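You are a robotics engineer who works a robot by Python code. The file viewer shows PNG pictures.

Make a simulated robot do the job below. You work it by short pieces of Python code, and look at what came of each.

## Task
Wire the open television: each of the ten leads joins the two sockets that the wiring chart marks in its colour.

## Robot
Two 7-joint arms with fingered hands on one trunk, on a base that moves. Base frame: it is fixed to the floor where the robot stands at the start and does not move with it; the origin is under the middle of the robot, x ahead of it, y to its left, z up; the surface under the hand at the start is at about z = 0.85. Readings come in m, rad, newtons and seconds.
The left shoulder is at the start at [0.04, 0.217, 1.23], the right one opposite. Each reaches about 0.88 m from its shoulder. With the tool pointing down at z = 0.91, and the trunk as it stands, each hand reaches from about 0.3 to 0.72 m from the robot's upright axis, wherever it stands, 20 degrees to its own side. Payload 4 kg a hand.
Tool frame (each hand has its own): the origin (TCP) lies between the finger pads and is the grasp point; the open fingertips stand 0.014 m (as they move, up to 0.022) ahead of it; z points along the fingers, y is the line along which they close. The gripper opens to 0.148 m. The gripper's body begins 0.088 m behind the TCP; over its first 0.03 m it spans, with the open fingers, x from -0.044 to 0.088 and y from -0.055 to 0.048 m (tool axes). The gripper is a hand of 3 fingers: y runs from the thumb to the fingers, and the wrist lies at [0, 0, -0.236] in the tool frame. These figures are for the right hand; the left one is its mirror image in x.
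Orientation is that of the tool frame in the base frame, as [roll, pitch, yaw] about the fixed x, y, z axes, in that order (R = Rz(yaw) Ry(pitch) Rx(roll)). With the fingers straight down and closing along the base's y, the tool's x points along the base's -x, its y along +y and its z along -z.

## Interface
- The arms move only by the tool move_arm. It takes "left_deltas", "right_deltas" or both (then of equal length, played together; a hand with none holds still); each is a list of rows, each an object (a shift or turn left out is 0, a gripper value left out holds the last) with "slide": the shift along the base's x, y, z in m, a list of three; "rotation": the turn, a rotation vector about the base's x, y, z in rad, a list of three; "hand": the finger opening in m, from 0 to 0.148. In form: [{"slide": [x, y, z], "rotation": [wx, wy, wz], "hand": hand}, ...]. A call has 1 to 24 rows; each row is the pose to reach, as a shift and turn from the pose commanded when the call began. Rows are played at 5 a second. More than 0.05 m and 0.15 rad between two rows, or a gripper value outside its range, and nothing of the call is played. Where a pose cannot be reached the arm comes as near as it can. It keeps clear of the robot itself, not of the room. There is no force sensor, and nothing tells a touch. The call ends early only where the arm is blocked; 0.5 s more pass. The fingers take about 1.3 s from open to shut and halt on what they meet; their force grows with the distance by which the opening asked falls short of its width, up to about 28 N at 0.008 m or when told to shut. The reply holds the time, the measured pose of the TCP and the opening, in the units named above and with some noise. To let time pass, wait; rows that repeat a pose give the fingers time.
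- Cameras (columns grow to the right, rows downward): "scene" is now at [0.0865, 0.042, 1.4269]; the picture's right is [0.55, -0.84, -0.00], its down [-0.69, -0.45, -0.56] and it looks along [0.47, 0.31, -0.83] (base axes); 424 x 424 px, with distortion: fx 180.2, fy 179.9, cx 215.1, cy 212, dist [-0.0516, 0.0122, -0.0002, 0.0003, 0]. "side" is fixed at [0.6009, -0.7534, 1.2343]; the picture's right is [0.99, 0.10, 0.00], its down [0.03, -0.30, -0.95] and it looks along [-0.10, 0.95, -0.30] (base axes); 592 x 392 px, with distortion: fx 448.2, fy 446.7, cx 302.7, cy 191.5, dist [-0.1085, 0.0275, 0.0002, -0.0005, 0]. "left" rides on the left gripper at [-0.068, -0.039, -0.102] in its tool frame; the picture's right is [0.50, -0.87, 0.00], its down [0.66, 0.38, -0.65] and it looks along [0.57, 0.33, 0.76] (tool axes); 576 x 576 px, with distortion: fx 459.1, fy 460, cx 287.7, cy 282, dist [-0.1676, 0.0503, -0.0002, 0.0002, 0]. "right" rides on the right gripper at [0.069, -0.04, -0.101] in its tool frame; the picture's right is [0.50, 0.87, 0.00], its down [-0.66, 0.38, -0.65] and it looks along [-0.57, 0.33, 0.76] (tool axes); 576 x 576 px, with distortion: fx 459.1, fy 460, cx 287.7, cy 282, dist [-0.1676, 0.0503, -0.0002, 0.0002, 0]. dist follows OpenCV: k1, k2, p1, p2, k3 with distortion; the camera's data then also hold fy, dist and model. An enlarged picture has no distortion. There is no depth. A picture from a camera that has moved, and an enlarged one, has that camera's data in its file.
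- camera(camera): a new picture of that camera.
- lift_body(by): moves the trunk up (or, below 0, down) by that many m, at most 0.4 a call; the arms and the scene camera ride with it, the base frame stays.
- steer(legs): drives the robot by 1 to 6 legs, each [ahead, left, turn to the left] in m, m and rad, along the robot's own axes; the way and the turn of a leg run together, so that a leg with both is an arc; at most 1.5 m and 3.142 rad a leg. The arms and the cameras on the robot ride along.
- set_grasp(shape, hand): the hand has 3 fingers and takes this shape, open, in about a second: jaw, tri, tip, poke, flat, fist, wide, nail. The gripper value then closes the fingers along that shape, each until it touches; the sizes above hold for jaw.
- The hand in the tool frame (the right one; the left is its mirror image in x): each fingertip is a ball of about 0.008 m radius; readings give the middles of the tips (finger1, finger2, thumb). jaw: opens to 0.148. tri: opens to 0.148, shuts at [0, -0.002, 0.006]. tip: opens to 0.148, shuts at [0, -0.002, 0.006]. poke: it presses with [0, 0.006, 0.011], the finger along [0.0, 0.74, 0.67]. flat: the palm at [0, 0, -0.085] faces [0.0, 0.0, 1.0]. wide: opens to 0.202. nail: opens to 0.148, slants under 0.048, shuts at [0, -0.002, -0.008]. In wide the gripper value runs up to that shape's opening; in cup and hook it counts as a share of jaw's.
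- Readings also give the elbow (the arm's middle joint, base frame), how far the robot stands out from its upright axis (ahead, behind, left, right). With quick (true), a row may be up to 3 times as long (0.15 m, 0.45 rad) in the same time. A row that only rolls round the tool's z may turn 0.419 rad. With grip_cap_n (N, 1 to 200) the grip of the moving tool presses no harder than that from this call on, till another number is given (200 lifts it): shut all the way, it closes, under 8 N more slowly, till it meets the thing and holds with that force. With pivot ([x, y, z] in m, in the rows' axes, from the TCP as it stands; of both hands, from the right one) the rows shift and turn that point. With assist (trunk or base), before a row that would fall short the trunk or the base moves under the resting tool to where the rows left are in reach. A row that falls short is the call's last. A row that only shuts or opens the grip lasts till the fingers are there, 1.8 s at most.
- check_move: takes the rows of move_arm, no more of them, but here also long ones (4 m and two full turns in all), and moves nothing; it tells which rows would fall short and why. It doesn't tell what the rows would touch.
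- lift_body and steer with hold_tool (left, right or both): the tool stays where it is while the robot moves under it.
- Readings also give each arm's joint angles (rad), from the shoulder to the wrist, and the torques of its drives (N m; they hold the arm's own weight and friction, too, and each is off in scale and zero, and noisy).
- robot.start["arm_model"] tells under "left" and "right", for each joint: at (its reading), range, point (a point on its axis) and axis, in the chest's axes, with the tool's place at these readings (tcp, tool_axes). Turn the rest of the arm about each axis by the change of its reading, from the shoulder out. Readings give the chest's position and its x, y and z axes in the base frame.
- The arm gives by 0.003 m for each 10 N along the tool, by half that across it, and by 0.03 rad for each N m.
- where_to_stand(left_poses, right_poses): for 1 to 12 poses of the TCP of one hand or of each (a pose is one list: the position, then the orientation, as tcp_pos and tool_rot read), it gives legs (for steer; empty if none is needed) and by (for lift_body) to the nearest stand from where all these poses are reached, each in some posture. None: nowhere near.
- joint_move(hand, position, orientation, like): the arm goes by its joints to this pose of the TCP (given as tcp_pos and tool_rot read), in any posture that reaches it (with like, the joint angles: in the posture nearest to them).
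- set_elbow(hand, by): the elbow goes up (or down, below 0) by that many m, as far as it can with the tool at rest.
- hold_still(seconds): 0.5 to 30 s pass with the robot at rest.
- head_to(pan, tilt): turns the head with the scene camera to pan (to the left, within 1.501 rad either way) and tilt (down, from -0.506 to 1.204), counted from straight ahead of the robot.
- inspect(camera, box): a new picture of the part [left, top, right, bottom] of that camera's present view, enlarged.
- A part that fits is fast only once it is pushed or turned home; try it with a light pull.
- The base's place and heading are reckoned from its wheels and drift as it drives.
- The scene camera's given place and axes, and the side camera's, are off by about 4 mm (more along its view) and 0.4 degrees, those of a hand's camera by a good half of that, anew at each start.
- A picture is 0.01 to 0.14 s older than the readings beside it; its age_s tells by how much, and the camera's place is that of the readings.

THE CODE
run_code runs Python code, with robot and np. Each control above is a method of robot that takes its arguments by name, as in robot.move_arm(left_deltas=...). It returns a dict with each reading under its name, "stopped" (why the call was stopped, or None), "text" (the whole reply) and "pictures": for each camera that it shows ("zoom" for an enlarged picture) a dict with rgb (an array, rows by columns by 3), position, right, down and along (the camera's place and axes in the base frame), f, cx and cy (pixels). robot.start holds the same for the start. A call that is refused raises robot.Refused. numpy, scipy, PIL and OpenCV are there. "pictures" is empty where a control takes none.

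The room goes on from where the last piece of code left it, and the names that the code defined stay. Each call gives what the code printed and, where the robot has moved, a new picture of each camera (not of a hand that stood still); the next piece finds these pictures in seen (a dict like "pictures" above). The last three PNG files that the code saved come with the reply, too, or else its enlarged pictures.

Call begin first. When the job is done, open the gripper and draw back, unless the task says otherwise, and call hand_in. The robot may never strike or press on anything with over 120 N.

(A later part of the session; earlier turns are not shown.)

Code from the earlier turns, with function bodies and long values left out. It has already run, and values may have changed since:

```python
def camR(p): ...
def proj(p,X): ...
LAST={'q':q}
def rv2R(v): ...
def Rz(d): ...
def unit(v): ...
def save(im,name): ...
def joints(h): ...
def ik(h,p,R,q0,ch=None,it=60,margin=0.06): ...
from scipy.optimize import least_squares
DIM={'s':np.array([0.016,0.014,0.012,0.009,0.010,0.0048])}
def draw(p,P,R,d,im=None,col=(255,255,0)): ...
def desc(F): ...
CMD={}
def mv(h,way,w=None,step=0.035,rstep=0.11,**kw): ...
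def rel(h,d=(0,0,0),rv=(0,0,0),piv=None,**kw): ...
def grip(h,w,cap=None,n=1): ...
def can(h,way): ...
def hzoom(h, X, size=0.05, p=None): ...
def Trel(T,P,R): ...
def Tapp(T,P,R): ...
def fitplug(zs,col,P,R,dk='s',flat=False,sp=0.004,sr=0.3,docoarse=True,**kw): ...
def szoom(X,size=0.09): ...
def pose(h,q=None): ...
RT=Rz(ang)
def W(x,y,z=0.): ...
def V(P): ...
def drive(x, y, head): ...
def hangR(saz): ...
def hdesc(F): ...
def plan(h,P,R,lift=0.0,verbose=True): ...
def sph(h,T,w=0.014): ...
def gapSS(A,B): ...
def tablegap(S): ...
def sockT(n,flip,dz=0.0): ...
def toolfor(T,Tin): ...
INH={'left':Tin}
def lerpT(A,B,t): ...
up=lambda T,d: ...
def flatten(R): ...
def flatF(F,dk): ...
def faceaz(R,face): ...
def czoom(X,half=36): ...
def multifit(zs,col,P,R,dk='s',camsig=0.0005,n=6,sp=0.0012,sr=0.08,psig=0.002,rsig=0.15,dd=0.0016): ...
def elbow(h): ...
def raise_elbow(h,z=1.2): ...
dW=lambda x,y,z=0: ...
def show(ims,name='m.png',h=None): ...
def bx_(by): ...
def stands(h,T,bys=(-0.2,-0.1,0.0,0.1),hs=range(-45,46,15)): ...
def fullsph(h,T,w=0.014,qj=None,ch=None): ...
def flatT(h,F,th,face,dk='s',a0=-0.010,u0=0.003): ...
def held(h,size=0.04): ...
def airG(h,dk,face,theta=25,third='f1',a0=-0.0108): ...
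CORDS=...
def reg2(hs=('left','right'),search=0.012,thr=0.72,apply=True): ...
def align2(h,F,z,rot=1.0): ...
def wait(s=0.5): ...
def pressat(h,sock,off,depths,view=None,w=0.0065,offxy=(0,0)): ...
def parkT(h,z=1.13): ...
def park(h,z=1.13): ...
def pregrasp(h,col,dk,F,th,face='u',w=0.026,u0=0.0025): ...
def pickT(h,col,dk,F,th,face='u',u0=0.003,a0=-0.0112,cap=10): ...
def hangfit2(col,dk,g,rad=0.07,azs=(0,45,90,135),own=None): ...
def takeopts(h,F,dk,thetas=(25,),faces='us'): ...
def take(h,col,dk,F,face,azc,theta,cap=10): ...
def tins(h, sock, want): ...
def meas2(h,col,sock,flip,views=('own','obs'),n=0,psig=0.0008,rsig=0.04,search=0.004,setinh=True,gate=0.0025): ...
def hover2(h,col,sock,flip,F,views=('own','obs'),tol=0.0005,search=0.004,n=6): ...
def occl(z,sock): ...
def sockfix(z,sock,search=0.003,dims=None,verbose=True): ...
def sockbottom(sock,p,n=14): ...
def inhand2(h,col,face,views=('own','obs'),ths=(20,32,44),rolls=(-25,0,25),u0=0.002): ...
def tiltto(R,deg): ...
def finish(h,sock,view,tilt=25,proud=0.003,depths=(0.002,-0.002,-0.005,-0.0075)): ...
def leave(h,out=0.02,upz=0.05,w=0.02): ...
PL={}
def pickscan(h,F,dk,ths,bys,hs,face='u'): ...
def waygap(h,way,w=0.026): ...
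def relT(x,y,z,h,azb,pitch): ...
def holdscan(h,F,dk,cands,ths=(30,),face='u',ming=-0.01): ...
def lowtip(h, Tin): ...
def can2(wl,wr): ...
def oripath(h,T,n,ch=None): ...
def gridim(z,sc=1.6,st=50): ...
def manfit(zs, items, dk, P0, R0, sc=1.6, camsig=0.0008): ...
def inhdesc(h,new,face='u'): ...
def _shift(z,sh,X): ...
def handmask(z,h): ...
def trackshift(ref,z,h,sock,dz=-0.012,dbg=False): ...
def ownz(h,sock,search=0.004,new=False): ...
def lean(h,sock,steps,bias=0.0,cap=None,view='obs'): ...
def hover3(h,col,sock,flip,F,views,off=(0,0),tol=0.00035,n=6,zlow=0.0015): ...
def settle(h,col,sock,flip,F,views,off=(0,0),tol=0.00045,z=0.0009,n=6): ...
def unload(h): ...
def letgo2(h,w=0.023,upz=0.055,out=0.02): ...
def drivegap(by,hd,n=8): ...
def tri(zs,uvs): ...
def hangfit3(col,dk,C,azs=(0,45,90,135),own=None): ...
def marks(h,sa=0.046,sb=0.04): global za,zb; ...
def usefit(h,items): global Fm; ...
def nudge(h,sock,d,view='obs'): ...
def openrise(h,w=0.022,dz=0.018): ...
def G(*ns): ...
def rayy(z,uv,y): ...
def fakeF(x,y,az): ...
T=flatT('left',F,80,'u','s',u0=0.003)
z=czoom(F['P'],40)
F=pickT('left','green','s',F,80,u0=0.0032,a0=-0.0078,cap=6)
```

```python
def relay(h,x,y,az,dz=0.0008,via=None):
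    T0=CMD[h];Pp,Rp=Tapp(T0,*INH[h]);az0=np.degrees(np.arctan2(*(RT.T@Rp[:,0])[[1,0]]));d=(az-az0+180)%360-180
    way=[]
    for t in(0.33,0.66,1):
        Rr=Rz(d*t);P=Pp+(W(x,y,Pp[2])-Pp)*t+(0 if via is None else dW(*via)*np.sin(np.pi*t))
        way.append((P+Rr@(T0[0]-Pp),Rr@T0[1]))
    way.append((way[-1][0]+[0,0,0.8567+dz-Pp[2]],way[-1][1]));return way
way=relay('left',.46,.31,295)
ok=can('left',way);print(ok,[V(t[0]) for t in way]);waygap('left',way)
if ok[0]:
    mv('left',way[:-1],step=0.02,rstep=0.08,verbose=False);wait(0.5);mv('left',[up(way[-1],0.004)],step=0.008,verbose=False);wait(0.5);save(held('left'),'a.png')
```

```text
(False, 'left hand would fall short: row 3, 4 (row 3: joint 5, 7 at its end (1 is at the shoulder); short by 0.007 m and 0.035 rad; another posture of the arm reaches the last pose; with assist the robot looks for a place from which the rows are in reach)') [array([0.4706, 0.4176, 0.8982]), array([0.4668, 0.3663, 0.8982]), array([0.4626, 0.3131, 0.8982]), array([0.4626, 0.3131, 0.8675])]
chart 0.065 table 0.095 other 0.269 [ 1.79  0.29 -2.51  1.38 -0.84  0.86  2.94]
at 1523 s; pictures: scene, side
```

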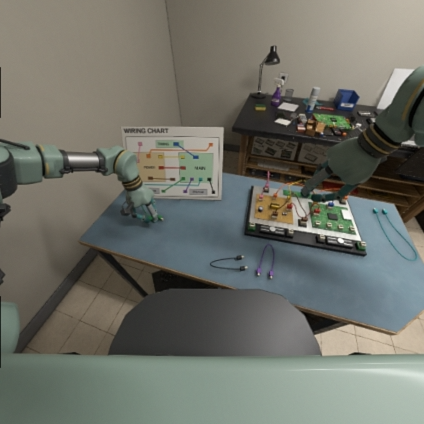

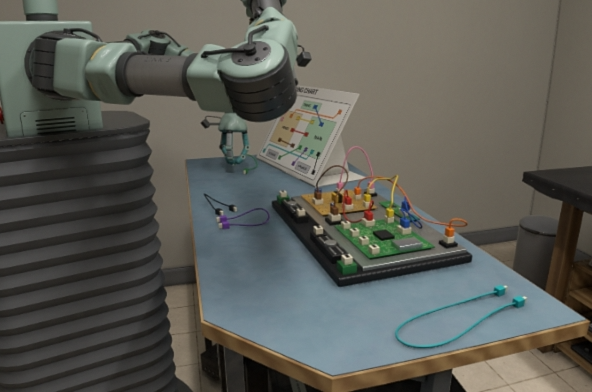

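```python
pickscan('left',fakeF(.45,.31,275),'s',(36,),(0.12,),(12.3,25))
way=relay('left',.45,.31,275)
ok=can('left',way);print(ok);waygap('left',way)
if ok[0]:
    mv('left',way[:-1],step=0.02,rstep=0.08,verbose=False);wait(0.5);mv('left',[up(way[-1],0.004)],step=0.008,verbose=False);wait(0.5);save(held('left'),'a.png')
```

```text
left 36 hand-chart 0.134 (0.12,12: m0.62 ch0.082 y0.71) (0.12,25: m0.72 ch0.073 y0.68)
(True, 'every row is in reach')
chart 0.099 table 0.095 other 0.211 [ 1.03  0.5  -1.15  1.73 -2.57  1.99  2.92]
at 1528 s; pictures: scene, left, side, a.png
```

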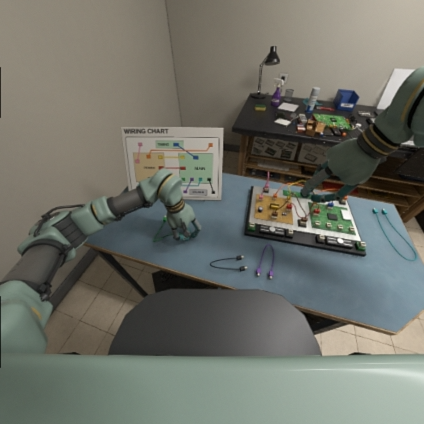

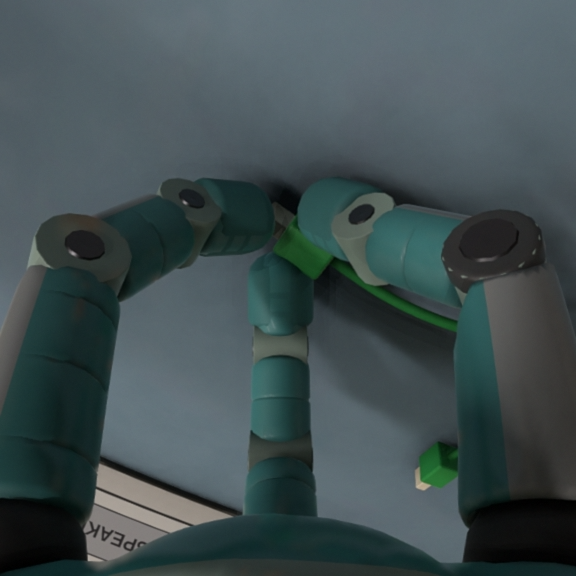

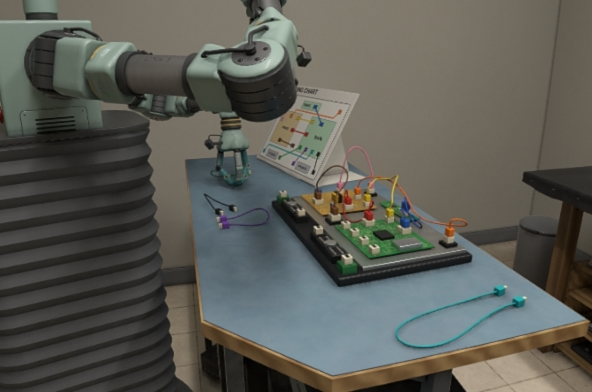

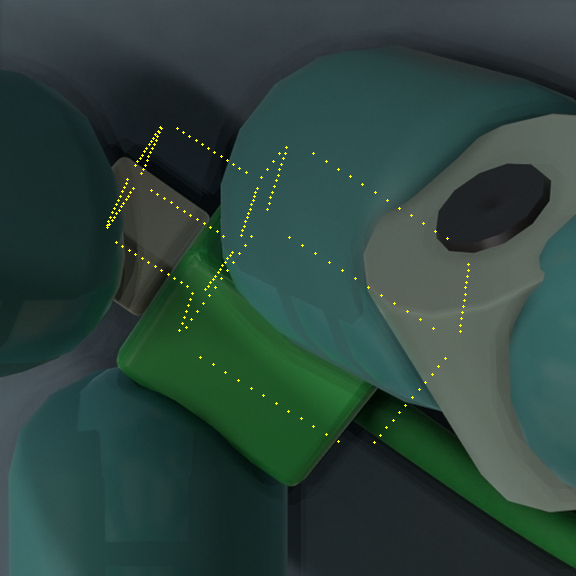

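```python
mv('left',[up(way[-1],-0.0005)],step=0.003,verbose=False);wait(0.5)
Pp,Rp=Tapp(pose('left'),*INH['left']);grip('left',0.026,cap=6);wait(1.0);rel('left',(0,0,0.03),step=0.01,verbose=False);wait(0.5)
def refit(h,col,dk,P,R,size=0.07,face='u',sps=(0.008,0.004)):
    z0=0.8502+(DIM[dk][2] if face=='s' else DIM[dk][1])/2
    pr=lambda P,R:np.r_[(P[2]-z0)/0.0005,R[2,0]/0.03,R[2,1 if face=='s' else 2]/0.05]
    z=hzoom(h,P,size);P=P.copy();P[2]=z0
    F=max([fitplug([z],col,P,R,dk,sp=s,sr=0.2,prior=pr,camsig=1e-5) for s in sps],key=lambda f:f['inl']);print(desc(F),V(F['P']),'TV az',np.degrees(np.arctan2(*(RT.T@F['R'][:,0])[[1,0]]))%360)
    F['ims']=[draw(z,F['P'],F['R'],DIM[dk])];return F
F=refit('left','green','s',Pp,flatten(Rp));show(F['ims'])
```

```text
P [0.2862 0.4767 0.8564] az -27.9 el -1.3 u [ 0.023 -0.004  1.   ] inl 63/73 med 0.035 [0.4591 0.3137 0.8564] TV az 307.43792882467307
at 1533 s; pictures: scene, left, side, m.png
```

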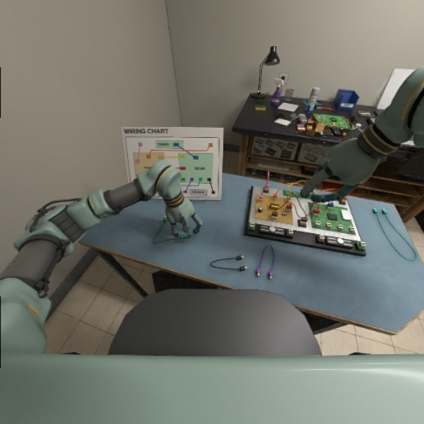

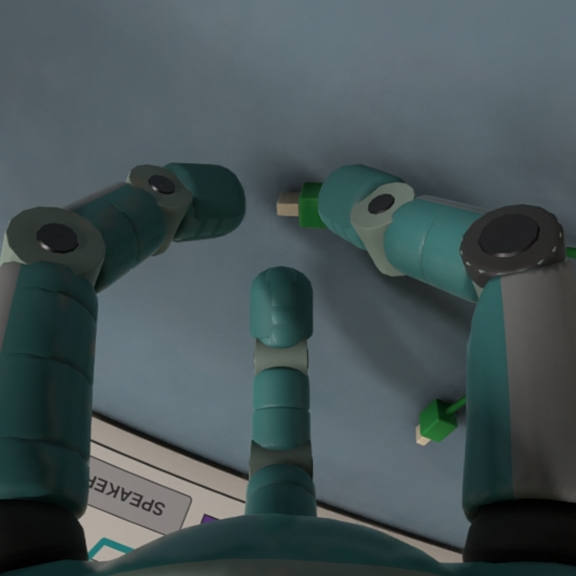

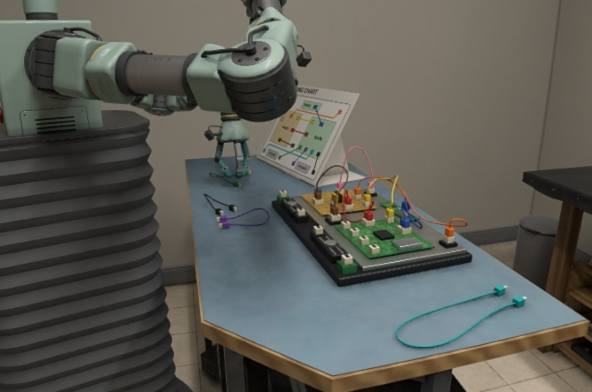

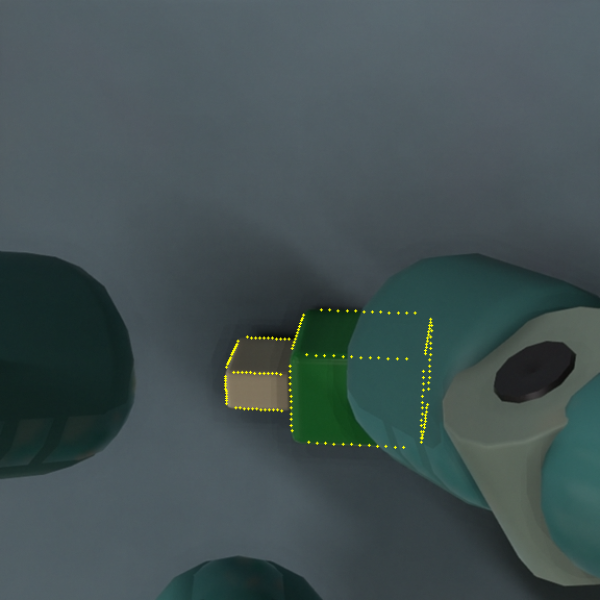

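```python
for th in(33,36):
    T=flatT('left',F,th,'u','s',u0=0.003);waygap('left',[up(T,0.09),up(T,0.028),T]);print(tablegap(sph('left',T,0.026)))
F=pregrasp('left','green','s',F,35)
show(F['ims'])
```

```text
chart 0.160 table -0.056 other 0.313 [ 0.22  0.22  0.02  1.9  -2.64  1.83  2.76]
-0.0006218868102532138
chart 0.160 table -0.054 other 0.310 [ 0.24  0.22 -0.    1.92 -2.71  1.89  2.77]
-0.0005248642273224524
P [0.2885 0.4782 0.856 ] az -29.3 el 1.5 u [-0.168 -0.249  0.954] inl 26/46 med 0.108 [0.4618 0.3141 0.856 ] [ 0.251  0.316 -0.038  2.    -2.602  1.843  2.906]
at 1537 s; pictures: scene, left, side, m.png
```

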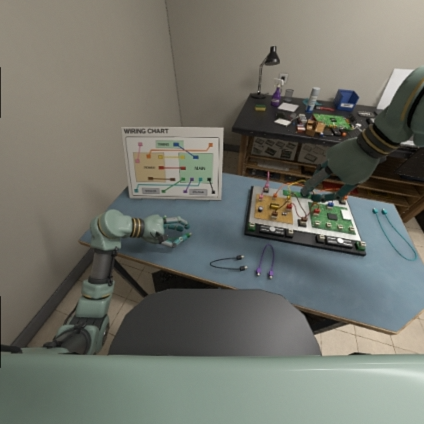

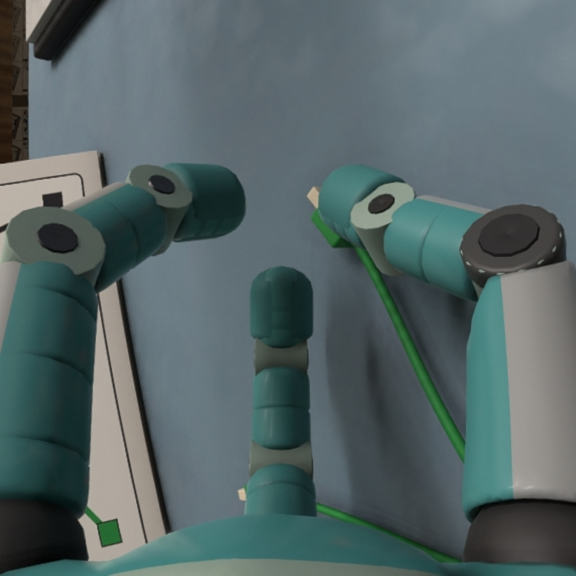

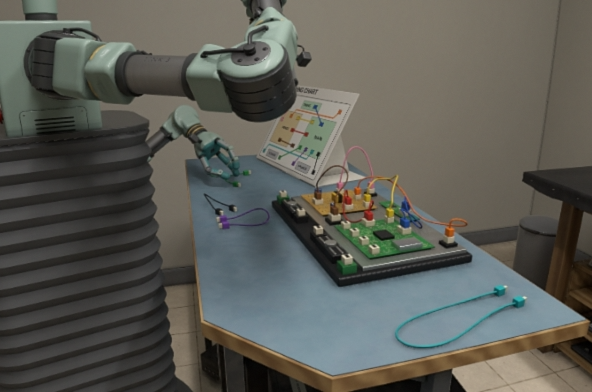

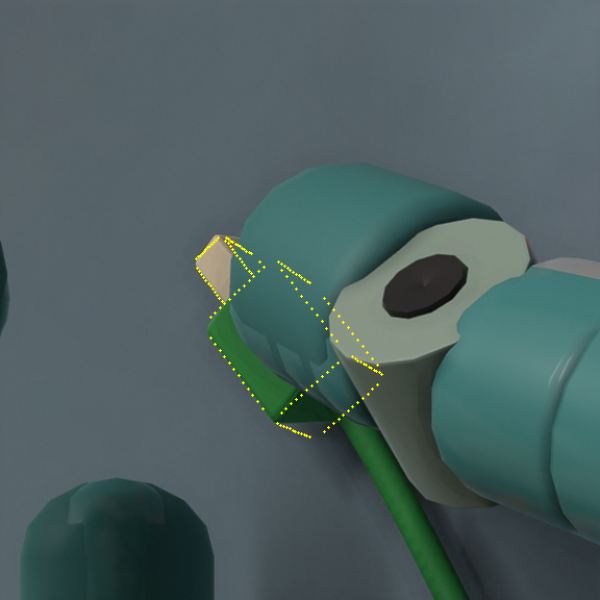

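```python
print(elbow('left'));raise_elbow('left',1.15);print(elbow('left'),joints('left').round(2))
a_=np.array([np.cos(np.radians(-27.9)),np.sin(np.radians(-27.9)),0]);u_=np.array([0,0,1.])
F=dict(P=np.array([0.2862,0.4767,0.8566]),R=np.stack([a_,u_,np.cross(a_,u_)],1))
T=flatT('left',F,35,'u','s',u0=0.003);waygap('left',[up(T,0.012),T]);print(can('left',[up(T,0.012),T]))
```

```text
[0.0864 0.4699 0.8894]
left elbow [0.0817 0.4848 0.8976] [ 0.26  0.37 -0.09  2.   -2.53  1.75  2.98]
[0.0817 0.4848 0.8976] [ 0.26  0.37 -0.09  2.   -2.53  1.75  2.98]
chart 0.160 table -0.045 other 0.354 [ 0.24  0.32 -0.1   1.91 -2.56  1.7   2.91]
(True, 'every row is in reach')
at 1538 s; pictures: scene, side
```

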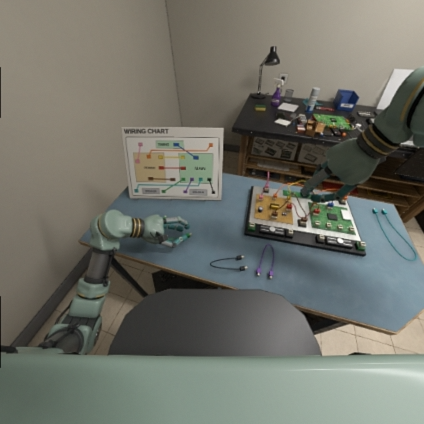

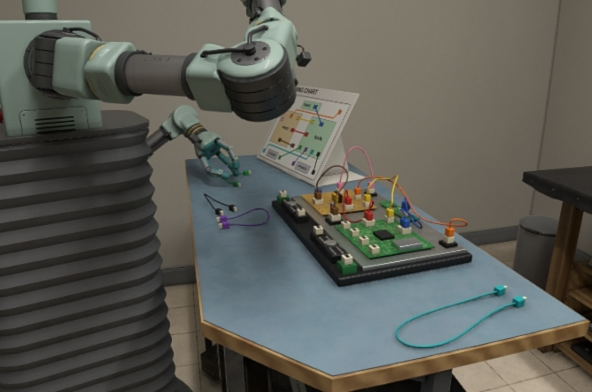

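```python
p=seen['scene']
def onplane(p,uv,z=0.8502):
    X=least_squares(lambda x:np.array(proj(p,np.r_[x,z]))-uv,W(0.4,0.2)[:2]).x;return V(np.r_[X,z])
zz=czoom(W(0.33,0.3,0.85),80);print([onplane(robot.camera(camera='scene')['pictures']['scene'] if False else zz,uv) for uv in[(100,250),(300,300)]]);save(zz['rgb'],'a.png')
q_,ok=ik('left',*T,joints('left'));A=fullsph('left',T,0.026,q_);C=A[0]@RT;C=np.array([V(c) for c in A[0]])
for c,r in zip(C[27:],A[1][27:]):
    if c[2]-r<0.88:print(c.round(3),r)
```

```text
[array([0.2462, 0.4206, 0.8502]), array([0.2454, 0.1667, 0.8502])]
[0.066 0.444 0.948] 0.08499999999999999
[0.08  0.468 0.891] 0.08499999999999999
[0.132 0.47  0.914] 0.05
at 1538 s; pictures: a.png
```

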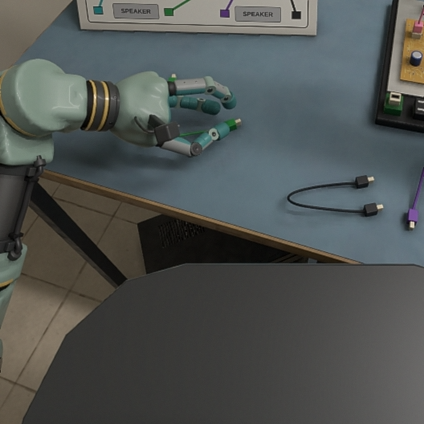

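```python
F=pickT('left','green','s',F,35,u0=0.003,cap=10)
show(F['ims']);print(F['ok'])
```

```text
P [0.2867 0.4775 0.856 ] az -28.3 el -0.0 u [0.011 0.019 1.   ] inl 78/85 med 0.043 [  5.8  -3.3 -16.2]
P [0.288  0.4768 0.8557] az -28.4 el -0.1 u [0.008 0.013 1.   ] inl 81/89 med 0.040 [ 2.6  1.1 -8.5]
P [0.2883 0.4777 0.8564] az -28.7 el 0.1 u [0.006 0.015 1.   ] inl 81/95 med 0.051 [ 3.3 -1.3 -3.4]
  err [ 0.8 -0.1 -0.4]
[ -6.5   4.2   3.2  10.9   7.6   4.9  -0.1 -13.4   4.8] 0.0147
True
at 1547 s; pictures: scene, left, side, m.png
```

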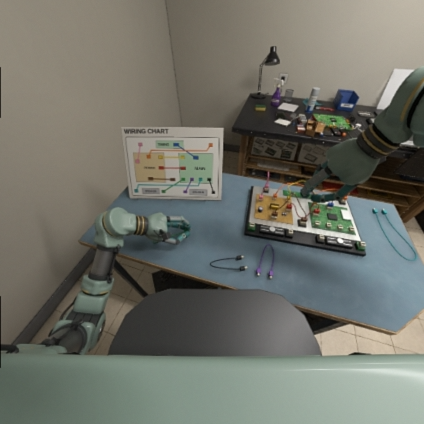

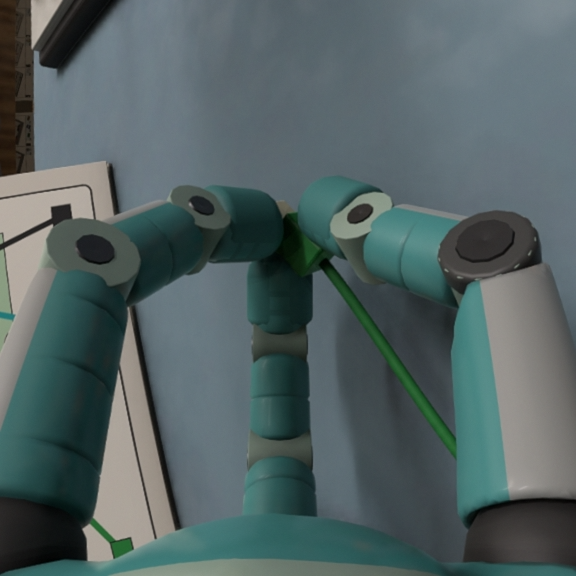

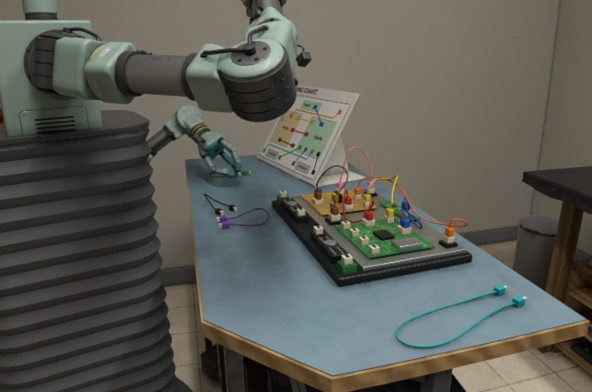

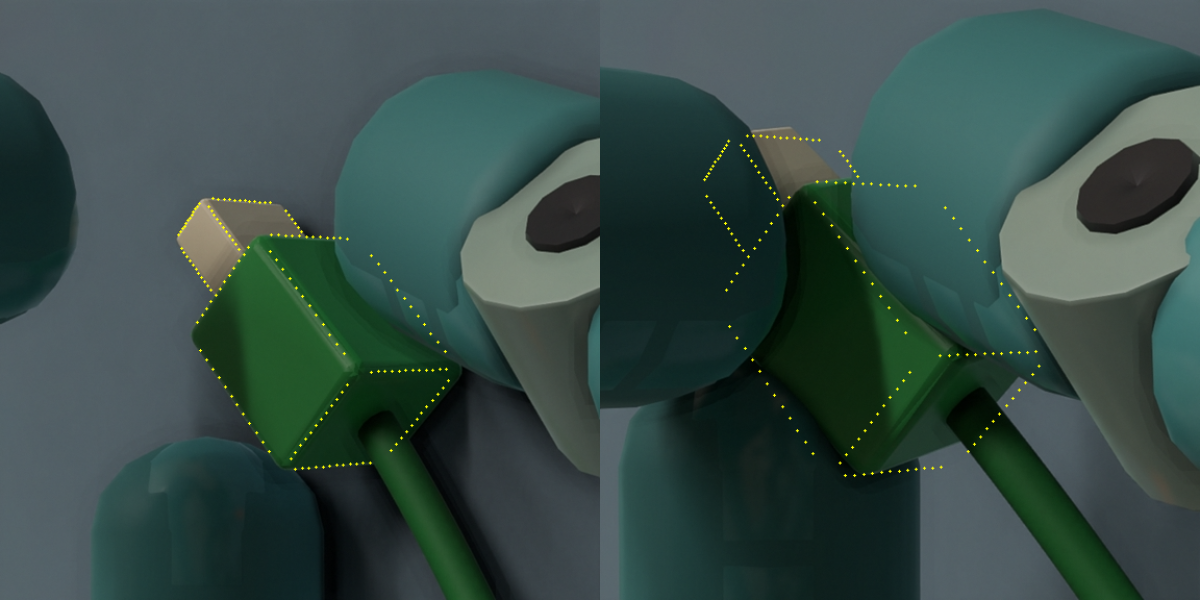

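```python
Th=relT(0.42,0.10,1.25,'left',62,5)
T1=(CMD['left'][0]+dW(-0.01,0.04,0.10),CMD['left'][1]);T2=(CMD['left'][0]+dW(-0.02,0.05,0.25),lerpT(CMD['left'],Th,0.4)[1])
T3=((T2[0]+Th[0])/2+[0,0,0.04],lerpT(CMD['left'],Th,0.75)[1])
way=[T1,T2,T3,Th];ok=can('left',way);print(ok,V(Th[0]));waygap('left',way)
if ok[0]:mv('left',way,step=0.02,rstep=0.07,verbose=False);wait(1.0)
print(joints('left').round(2),LAST['q']['left_width'])
```

```text
(True, 'every row is in reach') [0.3911 0.306  1.25  ]
chart 0.183 table -0.025 other 0.287 [ 1.    0.22  0.04  1.57 -1.96  2.51  2.68]
[ 1.    0.23  0.01  1.6  -1.9   2.44  2.74] 0.0147
at 1554 s; pictures: scene, left, side
```

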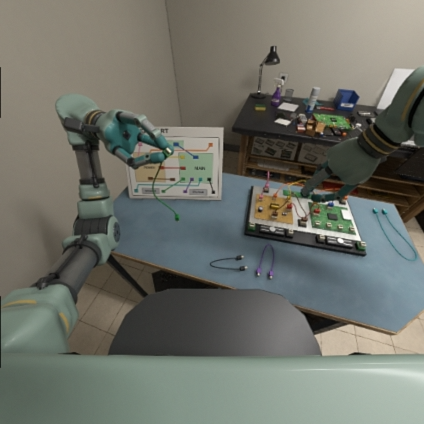

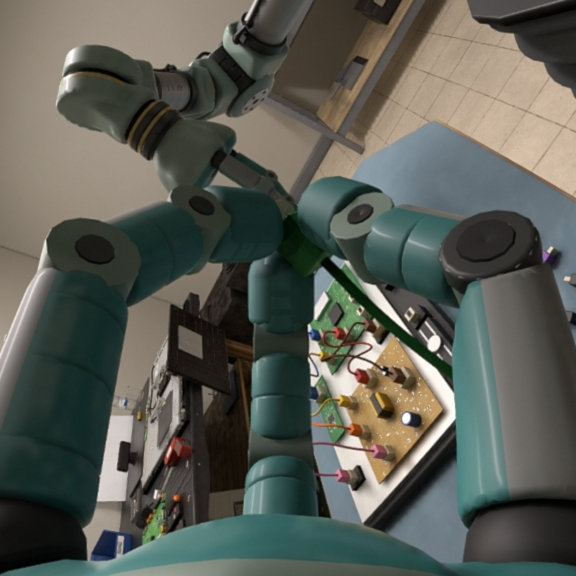

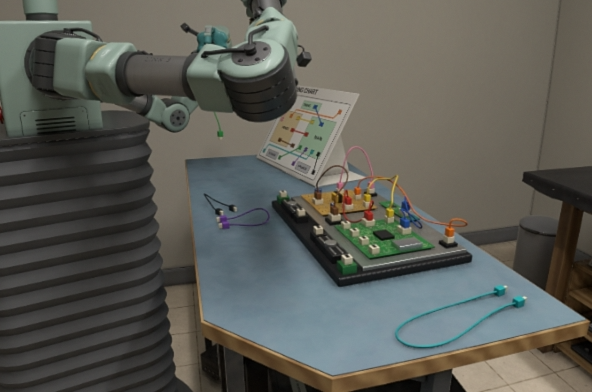

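```python
print(elbow('left'),drivegap(-0.10,0));drive(bx_(-0.10),-0.10,0);reg2()
Th=(W(0.45,-0.10,1.25),CMD['left'][1]);print(can('left',[Th]));waygap('left',[Th]);print(V(CMD['left'][0]),V(CMD['right'][0]))
g=CMD['left'][0]+dW(0.015,0.03,-0.22);zs=[szoom(g,0.15),czoom(g,50)];show([z['rgb'] for z in zs])
```

```text
[0.2845 0.4833 1.0521] 0.207
base [-0.0036 -0.1062  0.    ] 0.3319306092336056 None
reg2 ['l:blackB', 'l:blackA', 'l:tealA', 'r:purpleB', 'r:tealA', 'r:purpleA', 'r:greenA'] shift [-3.8  2.2] yaw 0.06 res 0.2
(True, 'every row is in reach')
chart 0.242 table 0.124 other 0.198 [ 1.07  0.07 -0.12  1.43 -2.    2.31  2.68]
[0.4113 0.0008 1.2504] [ 0.4261 -0.3421  1.1304]
at 1559 s; pictures: scene, right, left, side, m.png
```

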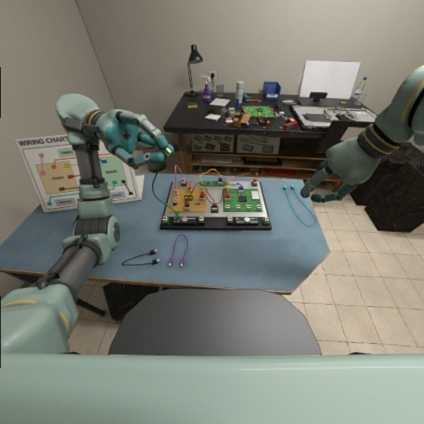

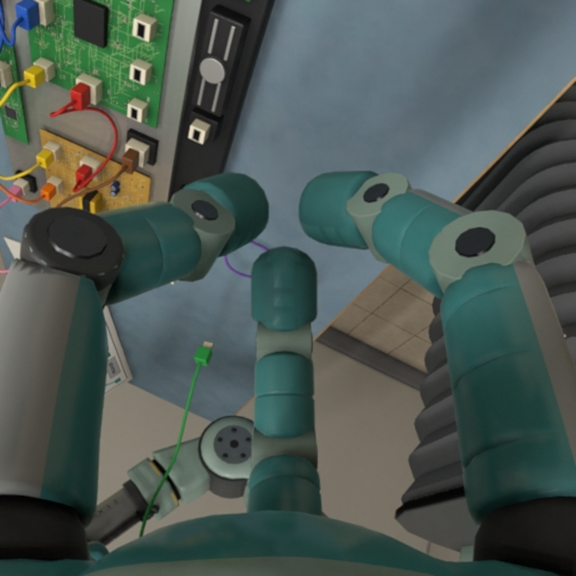

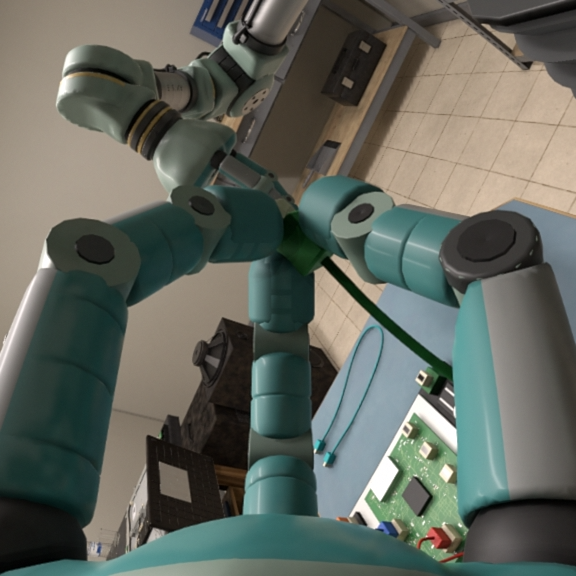

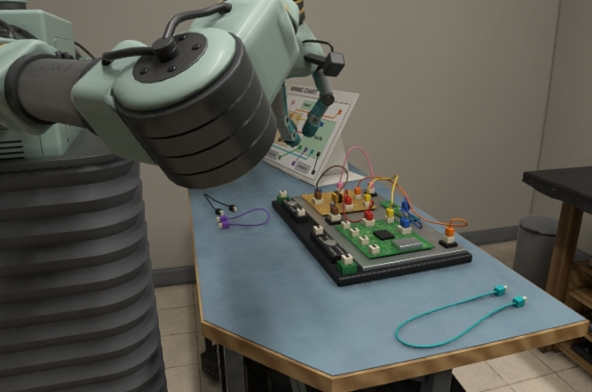

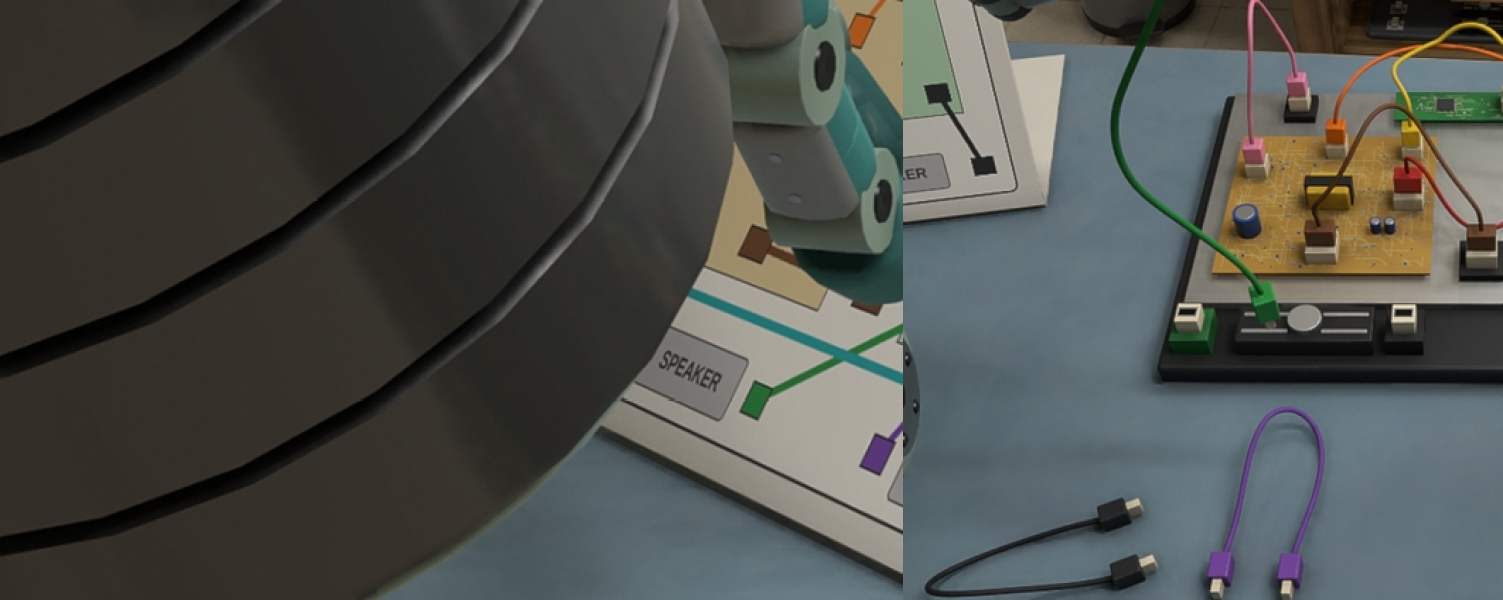

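```python
wait(4.0)
F=hangfit2('green','s',g,own='right');show(F['ims'])
holdscan('right',F,'s',[(0.45,-0.10,1.25,62),(0.45,-0.10,1.25,80),(0.45,-0.12,1.25,45),(0.45,-0.10,1.25,100)],ths=(22,))
```

```text
Traceback (most recent call last):
  File "code371", line 2, in <module>
    F=hangfit2('green','s',g,own='right');show(F['ims'])
  File "code194", line 3, in hangfit2
    C=locate(col,g,[szoom(g,0.15),czoom(g,40)],rad=rad) if own is None else locate(col,g,[hzoom(own,g,0.15),czoom(g,40)],rad=rad)
                                                                            ~~~~~~^^^^^^^^^^^^^^^^^^^^^^^^^^^^^^^^^^^^^^^^^^^^^^^
  File "code42", line 11, in locate
    X,e=tri([(pics[0],u),(pics[1],v)]);d=np.linalg.norm(X-guess);s=e[0]*20+d
        ~~~^^^^^^^^^^^^^^^^^^^^^^^^^^^
TypeError: tri() missing 1 required positional argument: 'uvs'
at 1563 s; pictures: scene, side, 3027_zoom.png, 3029_zoom.png
```

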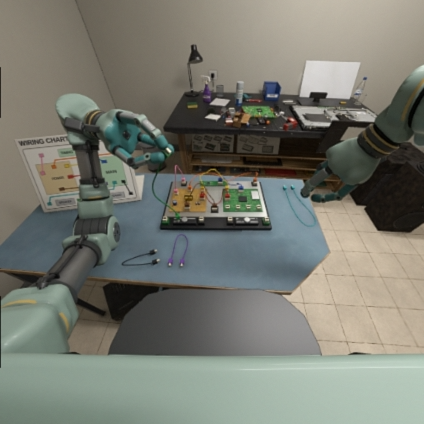

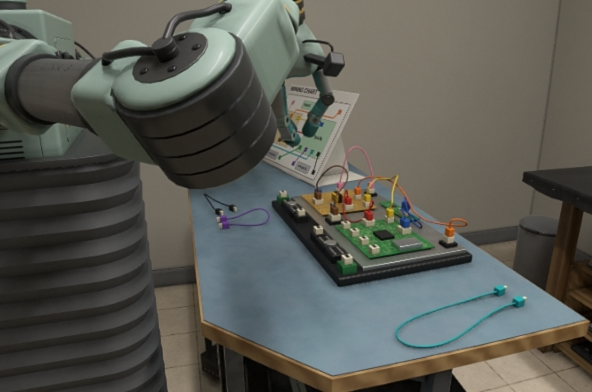

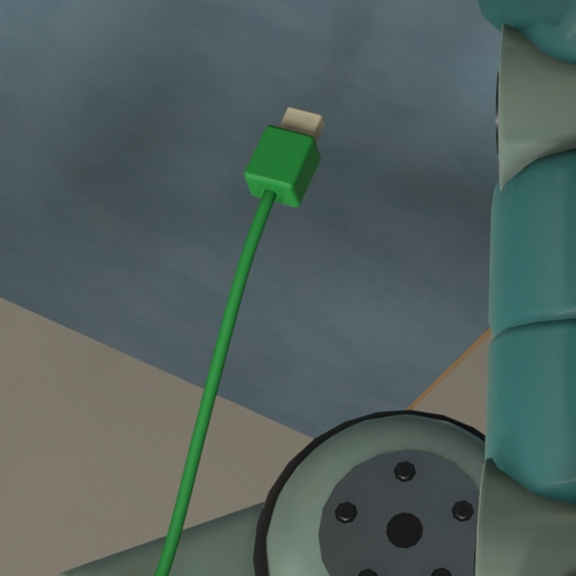

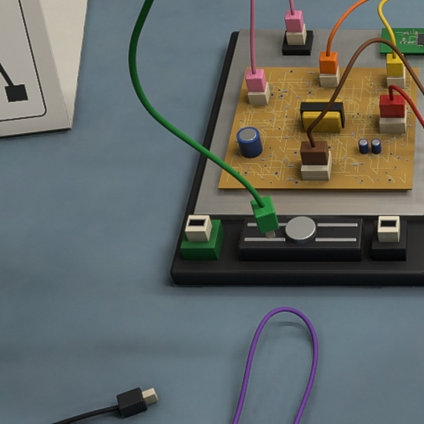

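```python
def tri(zs,uvs=None):
    old=uvs is None
    if old:zs,uvs=[a for a,b in zs],[b for a,b in zs]
    A=np.zeros((3,3));b=np.zeros(3);Ms=[]
    for z,uv in zip(zs,uvs):
        d=unit(camR(z)@np.array([(uv[0]-z['cx'])/z['f'],(uv[1]-z['cy'])/z['f'],1]));M=np.eye(3)-np.outer(d,d);A+=M;b+=M@z['position'];Ms.append(M)
    X=np.linalg.solve(A,b)
    return (X,[np.linalg.norm(M@(X-z['position'])) for M,z in zip(Ms,zs)]) if old else X
zs=[hzoom('right',g,0.15),czoom(g,40)];C,e=tri(list(zip(zs,[(283,163),(264,214)])));print(V(C),e)
def hangfit4(col,dk,C,own,azs=(0,45,90,135),side=False):
    zs=[hzoom(own,C,0.05),czoom(C,36)]+([szoom(C,0.03)] if side else [])
    c=[multifit(zs,col,C-[0,0,0.007],hangR(a_),dk,n=2,psig=0.004,rsig=0.2,camsig=0.002,sr=0.12) for a_ in azs]
    F=max(c,key=lambda f:f['inl']);print([f['inl'] for f in c],hdesc(F),'u az %.0f s az %.0f'%(faceaz(F['R'],'u')%360,faceaz(F['R'],'s')%360))
    F['ims']=[draw(z,F['P']+o,F['R'],DIM[dk]) for z,o in zip(zs,F['off'])];return F
F=hangfit4('green','s',C,'right');show(F['ims'])
for fc in 'us':
    print(fc);holdscan('right',F,'s',[(0.45,-0.10,1.25,62),(0.45,-0.10,1.25,85),(0.45,-0.12,1.25,40),(0.45,-0.10,1.25,110),(0.45,-0.10,1.25,135)],ths=(22,),face=fc)
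```

```text
[0.4407 0.0093 1.0113] [np.float64(4.180422701824143e-05), np.float64(4.1804227018176455e-05)]
[55, 65, 123, 122] P(tv) [0.4404 0.009  1.0041] saz 109.9 a [ 0.029 -0.016 -0.999] inl 123/218 med 0.133 u az 200 s az 110
u
holder az0 62.15282907117174
s
holder az0 62.15282907117174
(0.45, -0.1, 1.25, 62) th 22 az 290 cost 0.24 marg 0.62 hm 0.32 gap 0.021 cord 0.014
(0.45, -0.1, 1.25, 85) th 22 az 313 cost 0.35 marg 0.46 hm 0.06 gap 0.021 cord 0.014
(0.45, -0.12, 1.25, 40) th 22 az 268 cost 0.16 marg 0.70 hm 0.23 gap 0.013 cord 0.014
at 1563 s; pictures: m.png
```

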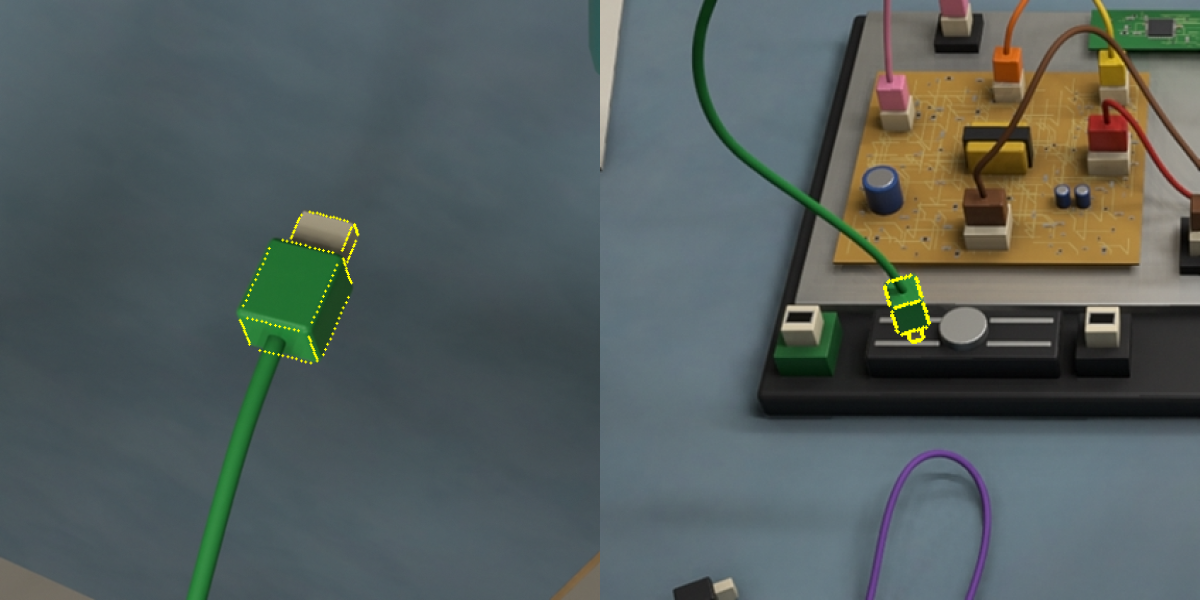

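```python
def holdroll(h,P,rho,daz,dpitch=0):
    T0=CMD[h];a=Tapp(T0,*INH[h])[1][:,0];R=rv2R(a*np.radians(rho))@T0[1];s=unit(np.cross(a,[0,0,1]));R=Rz(daz)@rv2R(s*np.radians(dpitch))@R
    return P,R
Th=holdroll('left',W(0.44,-0.09,1.25),45,10)
print((RT.T@Th[1][:,2]).round(2),(RT.T@Tapp(Th,*INH['left'])[1][:,0]).round(2))
ok=can('left',[Th]);print(ok);waygap('left',[Th])
if ok[0]:
    mv('left',[Th],step=0.012,rstep=0.06,verbose=False);wait(5)
    g=CMD['left'][0]+dW(0.02,0.02,-0.235);zs=[hzoom('right',g,0.2),czoom(g,50)];show([z['rgb'] for z in zs])
```

```text
[ 0.1  -0.99  0.06] [-0.27 -0.82  0.5 ]
(True, 'every row is in reach')
chart 0.288 table 0.043 other 0.203 [ 0.77  0.    0.11  2.08 -2.21  1.92  2.61]
at 1574 s; pictures: scene, left, side, m.png
```

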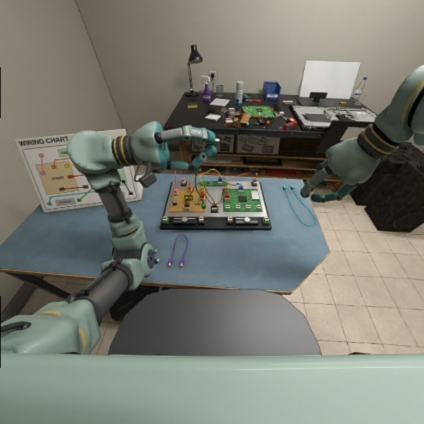

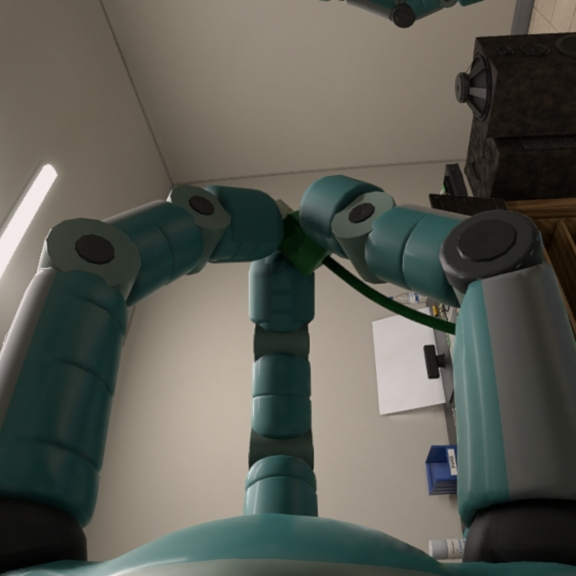

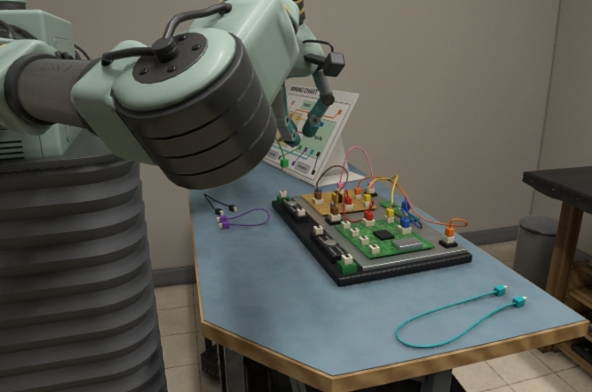

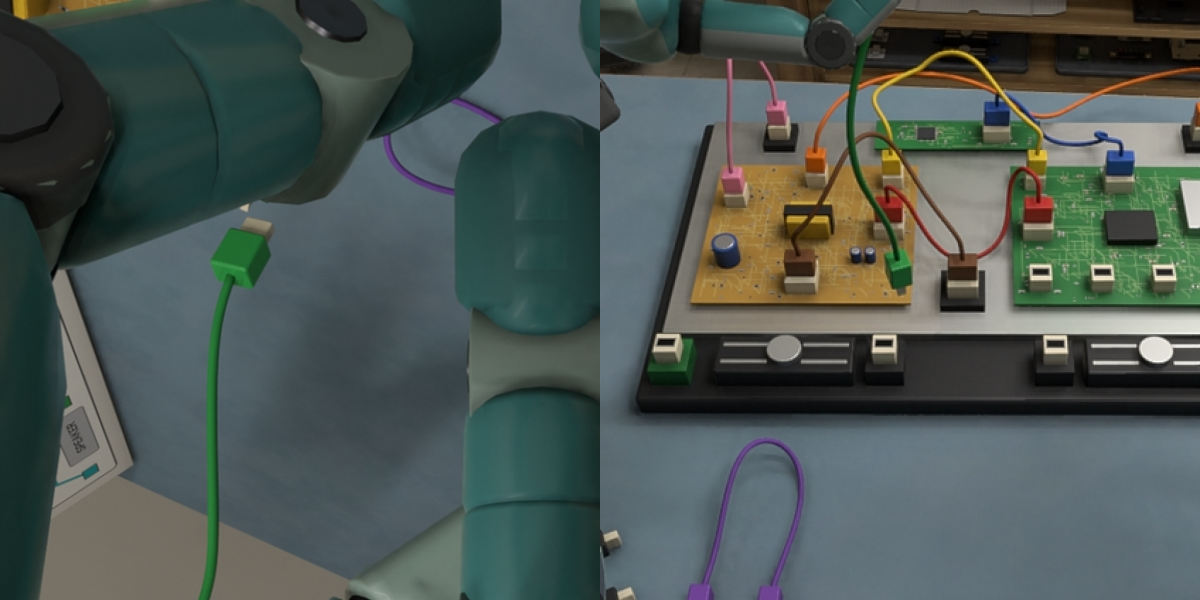

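```python
C,e=tri(list(zip(zs,[(240*576/600,257*576/600),(298*424/600,268*424/600)])));print(V(C),e)
F=hangfit4('green','s',C,'right',side=True);show(F['ims'])
takeopts('right',F,'s',thetas=(22,28))
```

```text
[ 0.4865 -0.0671  1.0106] [np.float64(0.0002921294169430667), np.float64(0.00029212941694310246)]
[98, 99, 202, 201] P(tv) [ 0.4867 -0.065   1.0016] saz 108.2 a [ 0.023 -0.006 -1.   ] inl 202/348 med 0.117 u az 198 s az 108
u 22 az 198 cost 0.30 margin 0.58 gap -0.045 cord -0.004
u 22 az 18 cost 2.87 margin 0.14 gap -0.010 cord 0.024
u 28 az 198 cost 0.31 margin 0.49 gap -0.029 cord 0.014
s 22 az 108 cost 1.13 margin 0.27 gap -0.066 cord -0.008
s 22 az 288 cost 0.29 margin 0.67 gap 0.021 cord 0.019
s 28 az 108 cost 1.46 margin 0.21 gap -0.062 cord -0.004
s 28 az 288 cost 0.29 margin 0.67 gap 0.043 cord 0.029
at 1579 s; pictures: m.png
```

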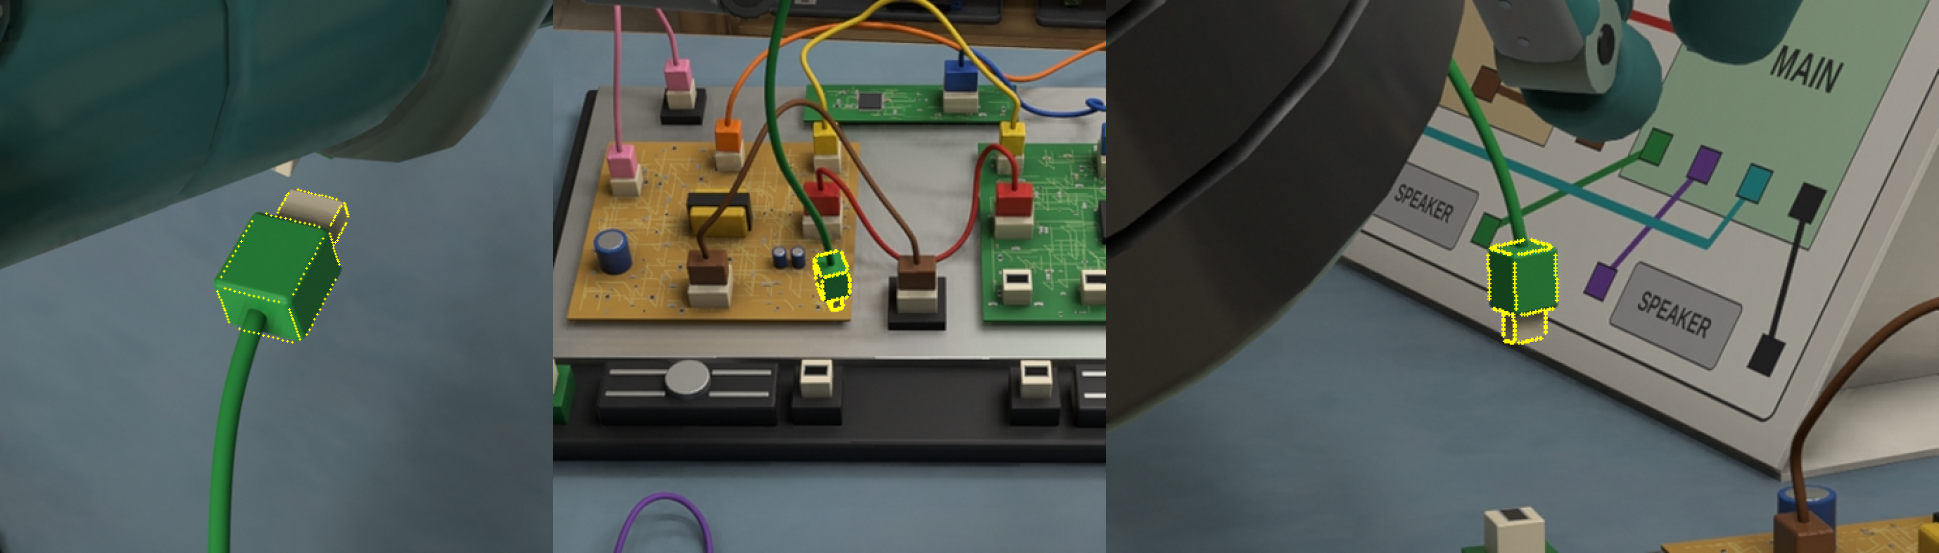

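```python
Tt=Tapp((F['P'],F['R'] if abs((faceaz(F['R'],'s')-288+180)%360-180)<90 else F['R']@np.diag([1,-1,-1.])),*airG('right','s','s',22))
Tin=Trel(Tt,F['P'],F['R']);
for fl in(0,1):
    T=toolfor(sockT('greenA',fl),Tin);print((RT.T@T[1][:,2]).round(2),{k:round(float(gapSS(sph('right',T,0.012),v)),3) for k,v in CORDS.items()});stands('right',T,bys=(-0.1,),hs=(-12,0,12,24))
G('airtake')
```

```text
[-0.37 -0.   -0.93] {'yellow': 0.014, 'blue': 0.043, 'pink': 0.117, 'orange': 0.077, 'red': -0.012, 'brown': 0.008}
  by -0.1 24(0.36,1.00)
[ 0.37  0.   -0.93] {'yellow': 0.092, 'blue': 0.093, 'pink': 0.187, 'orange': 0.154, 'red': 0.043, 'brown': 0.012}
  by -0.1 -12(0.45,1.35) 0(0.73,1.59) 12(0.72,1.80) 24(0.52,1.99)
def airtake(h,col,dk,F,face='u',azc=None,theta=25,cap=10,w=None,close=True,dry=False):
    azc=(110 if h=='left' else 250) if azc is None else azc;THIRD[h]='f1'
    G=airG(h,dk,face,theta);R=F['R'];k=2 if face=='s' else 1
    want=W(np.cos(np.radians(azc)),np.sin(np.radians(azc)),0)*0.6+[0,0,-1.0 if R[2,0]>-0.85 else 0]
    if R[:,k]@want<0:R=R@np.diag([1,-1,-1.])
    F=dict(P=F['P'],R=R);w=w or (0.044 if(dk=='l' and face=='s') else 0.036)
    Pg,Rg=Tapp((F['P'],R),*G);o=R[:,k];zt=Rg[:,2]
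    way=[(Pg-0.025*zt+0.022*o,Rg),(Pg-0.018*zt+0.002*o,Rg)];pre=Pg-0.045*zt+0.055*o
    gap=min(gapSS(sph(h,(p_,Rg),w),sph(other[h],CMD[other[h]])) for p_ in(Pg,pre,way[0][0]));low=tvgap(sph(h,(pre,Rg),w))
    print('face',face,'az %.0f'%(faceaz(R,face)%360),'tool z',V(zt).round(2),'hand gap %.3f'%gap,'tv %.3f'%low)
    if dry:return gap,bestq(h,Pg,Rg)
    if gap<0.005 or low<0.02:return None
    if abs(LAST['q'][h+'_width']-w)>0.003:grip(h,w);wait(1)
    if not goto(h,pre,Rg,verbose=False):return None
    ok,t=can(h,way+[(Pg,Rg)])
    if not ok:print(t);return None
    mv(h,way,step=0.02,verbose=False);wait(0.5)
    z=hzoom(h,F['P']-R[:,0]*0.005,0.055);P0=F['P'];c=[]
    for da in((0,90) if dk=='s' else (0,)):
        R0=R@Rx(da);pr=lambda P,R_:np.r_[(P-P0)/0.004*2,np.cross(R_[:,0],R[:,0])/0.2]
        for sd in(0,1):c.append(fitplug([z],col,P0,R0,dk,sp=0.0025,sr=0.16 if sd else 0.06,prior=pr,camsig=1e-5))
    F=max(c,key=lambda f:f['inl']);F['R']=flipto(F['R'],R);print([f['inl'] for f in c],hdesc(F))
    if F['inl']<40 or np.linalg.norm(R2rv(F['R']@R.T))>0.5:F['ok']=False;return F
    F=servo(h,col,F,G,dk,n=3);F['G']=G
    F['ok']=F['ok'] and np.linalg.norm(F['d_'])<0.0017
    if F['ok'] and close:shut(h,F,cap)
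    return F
at 1579 s; pictures: none, as the robot has not moved
```

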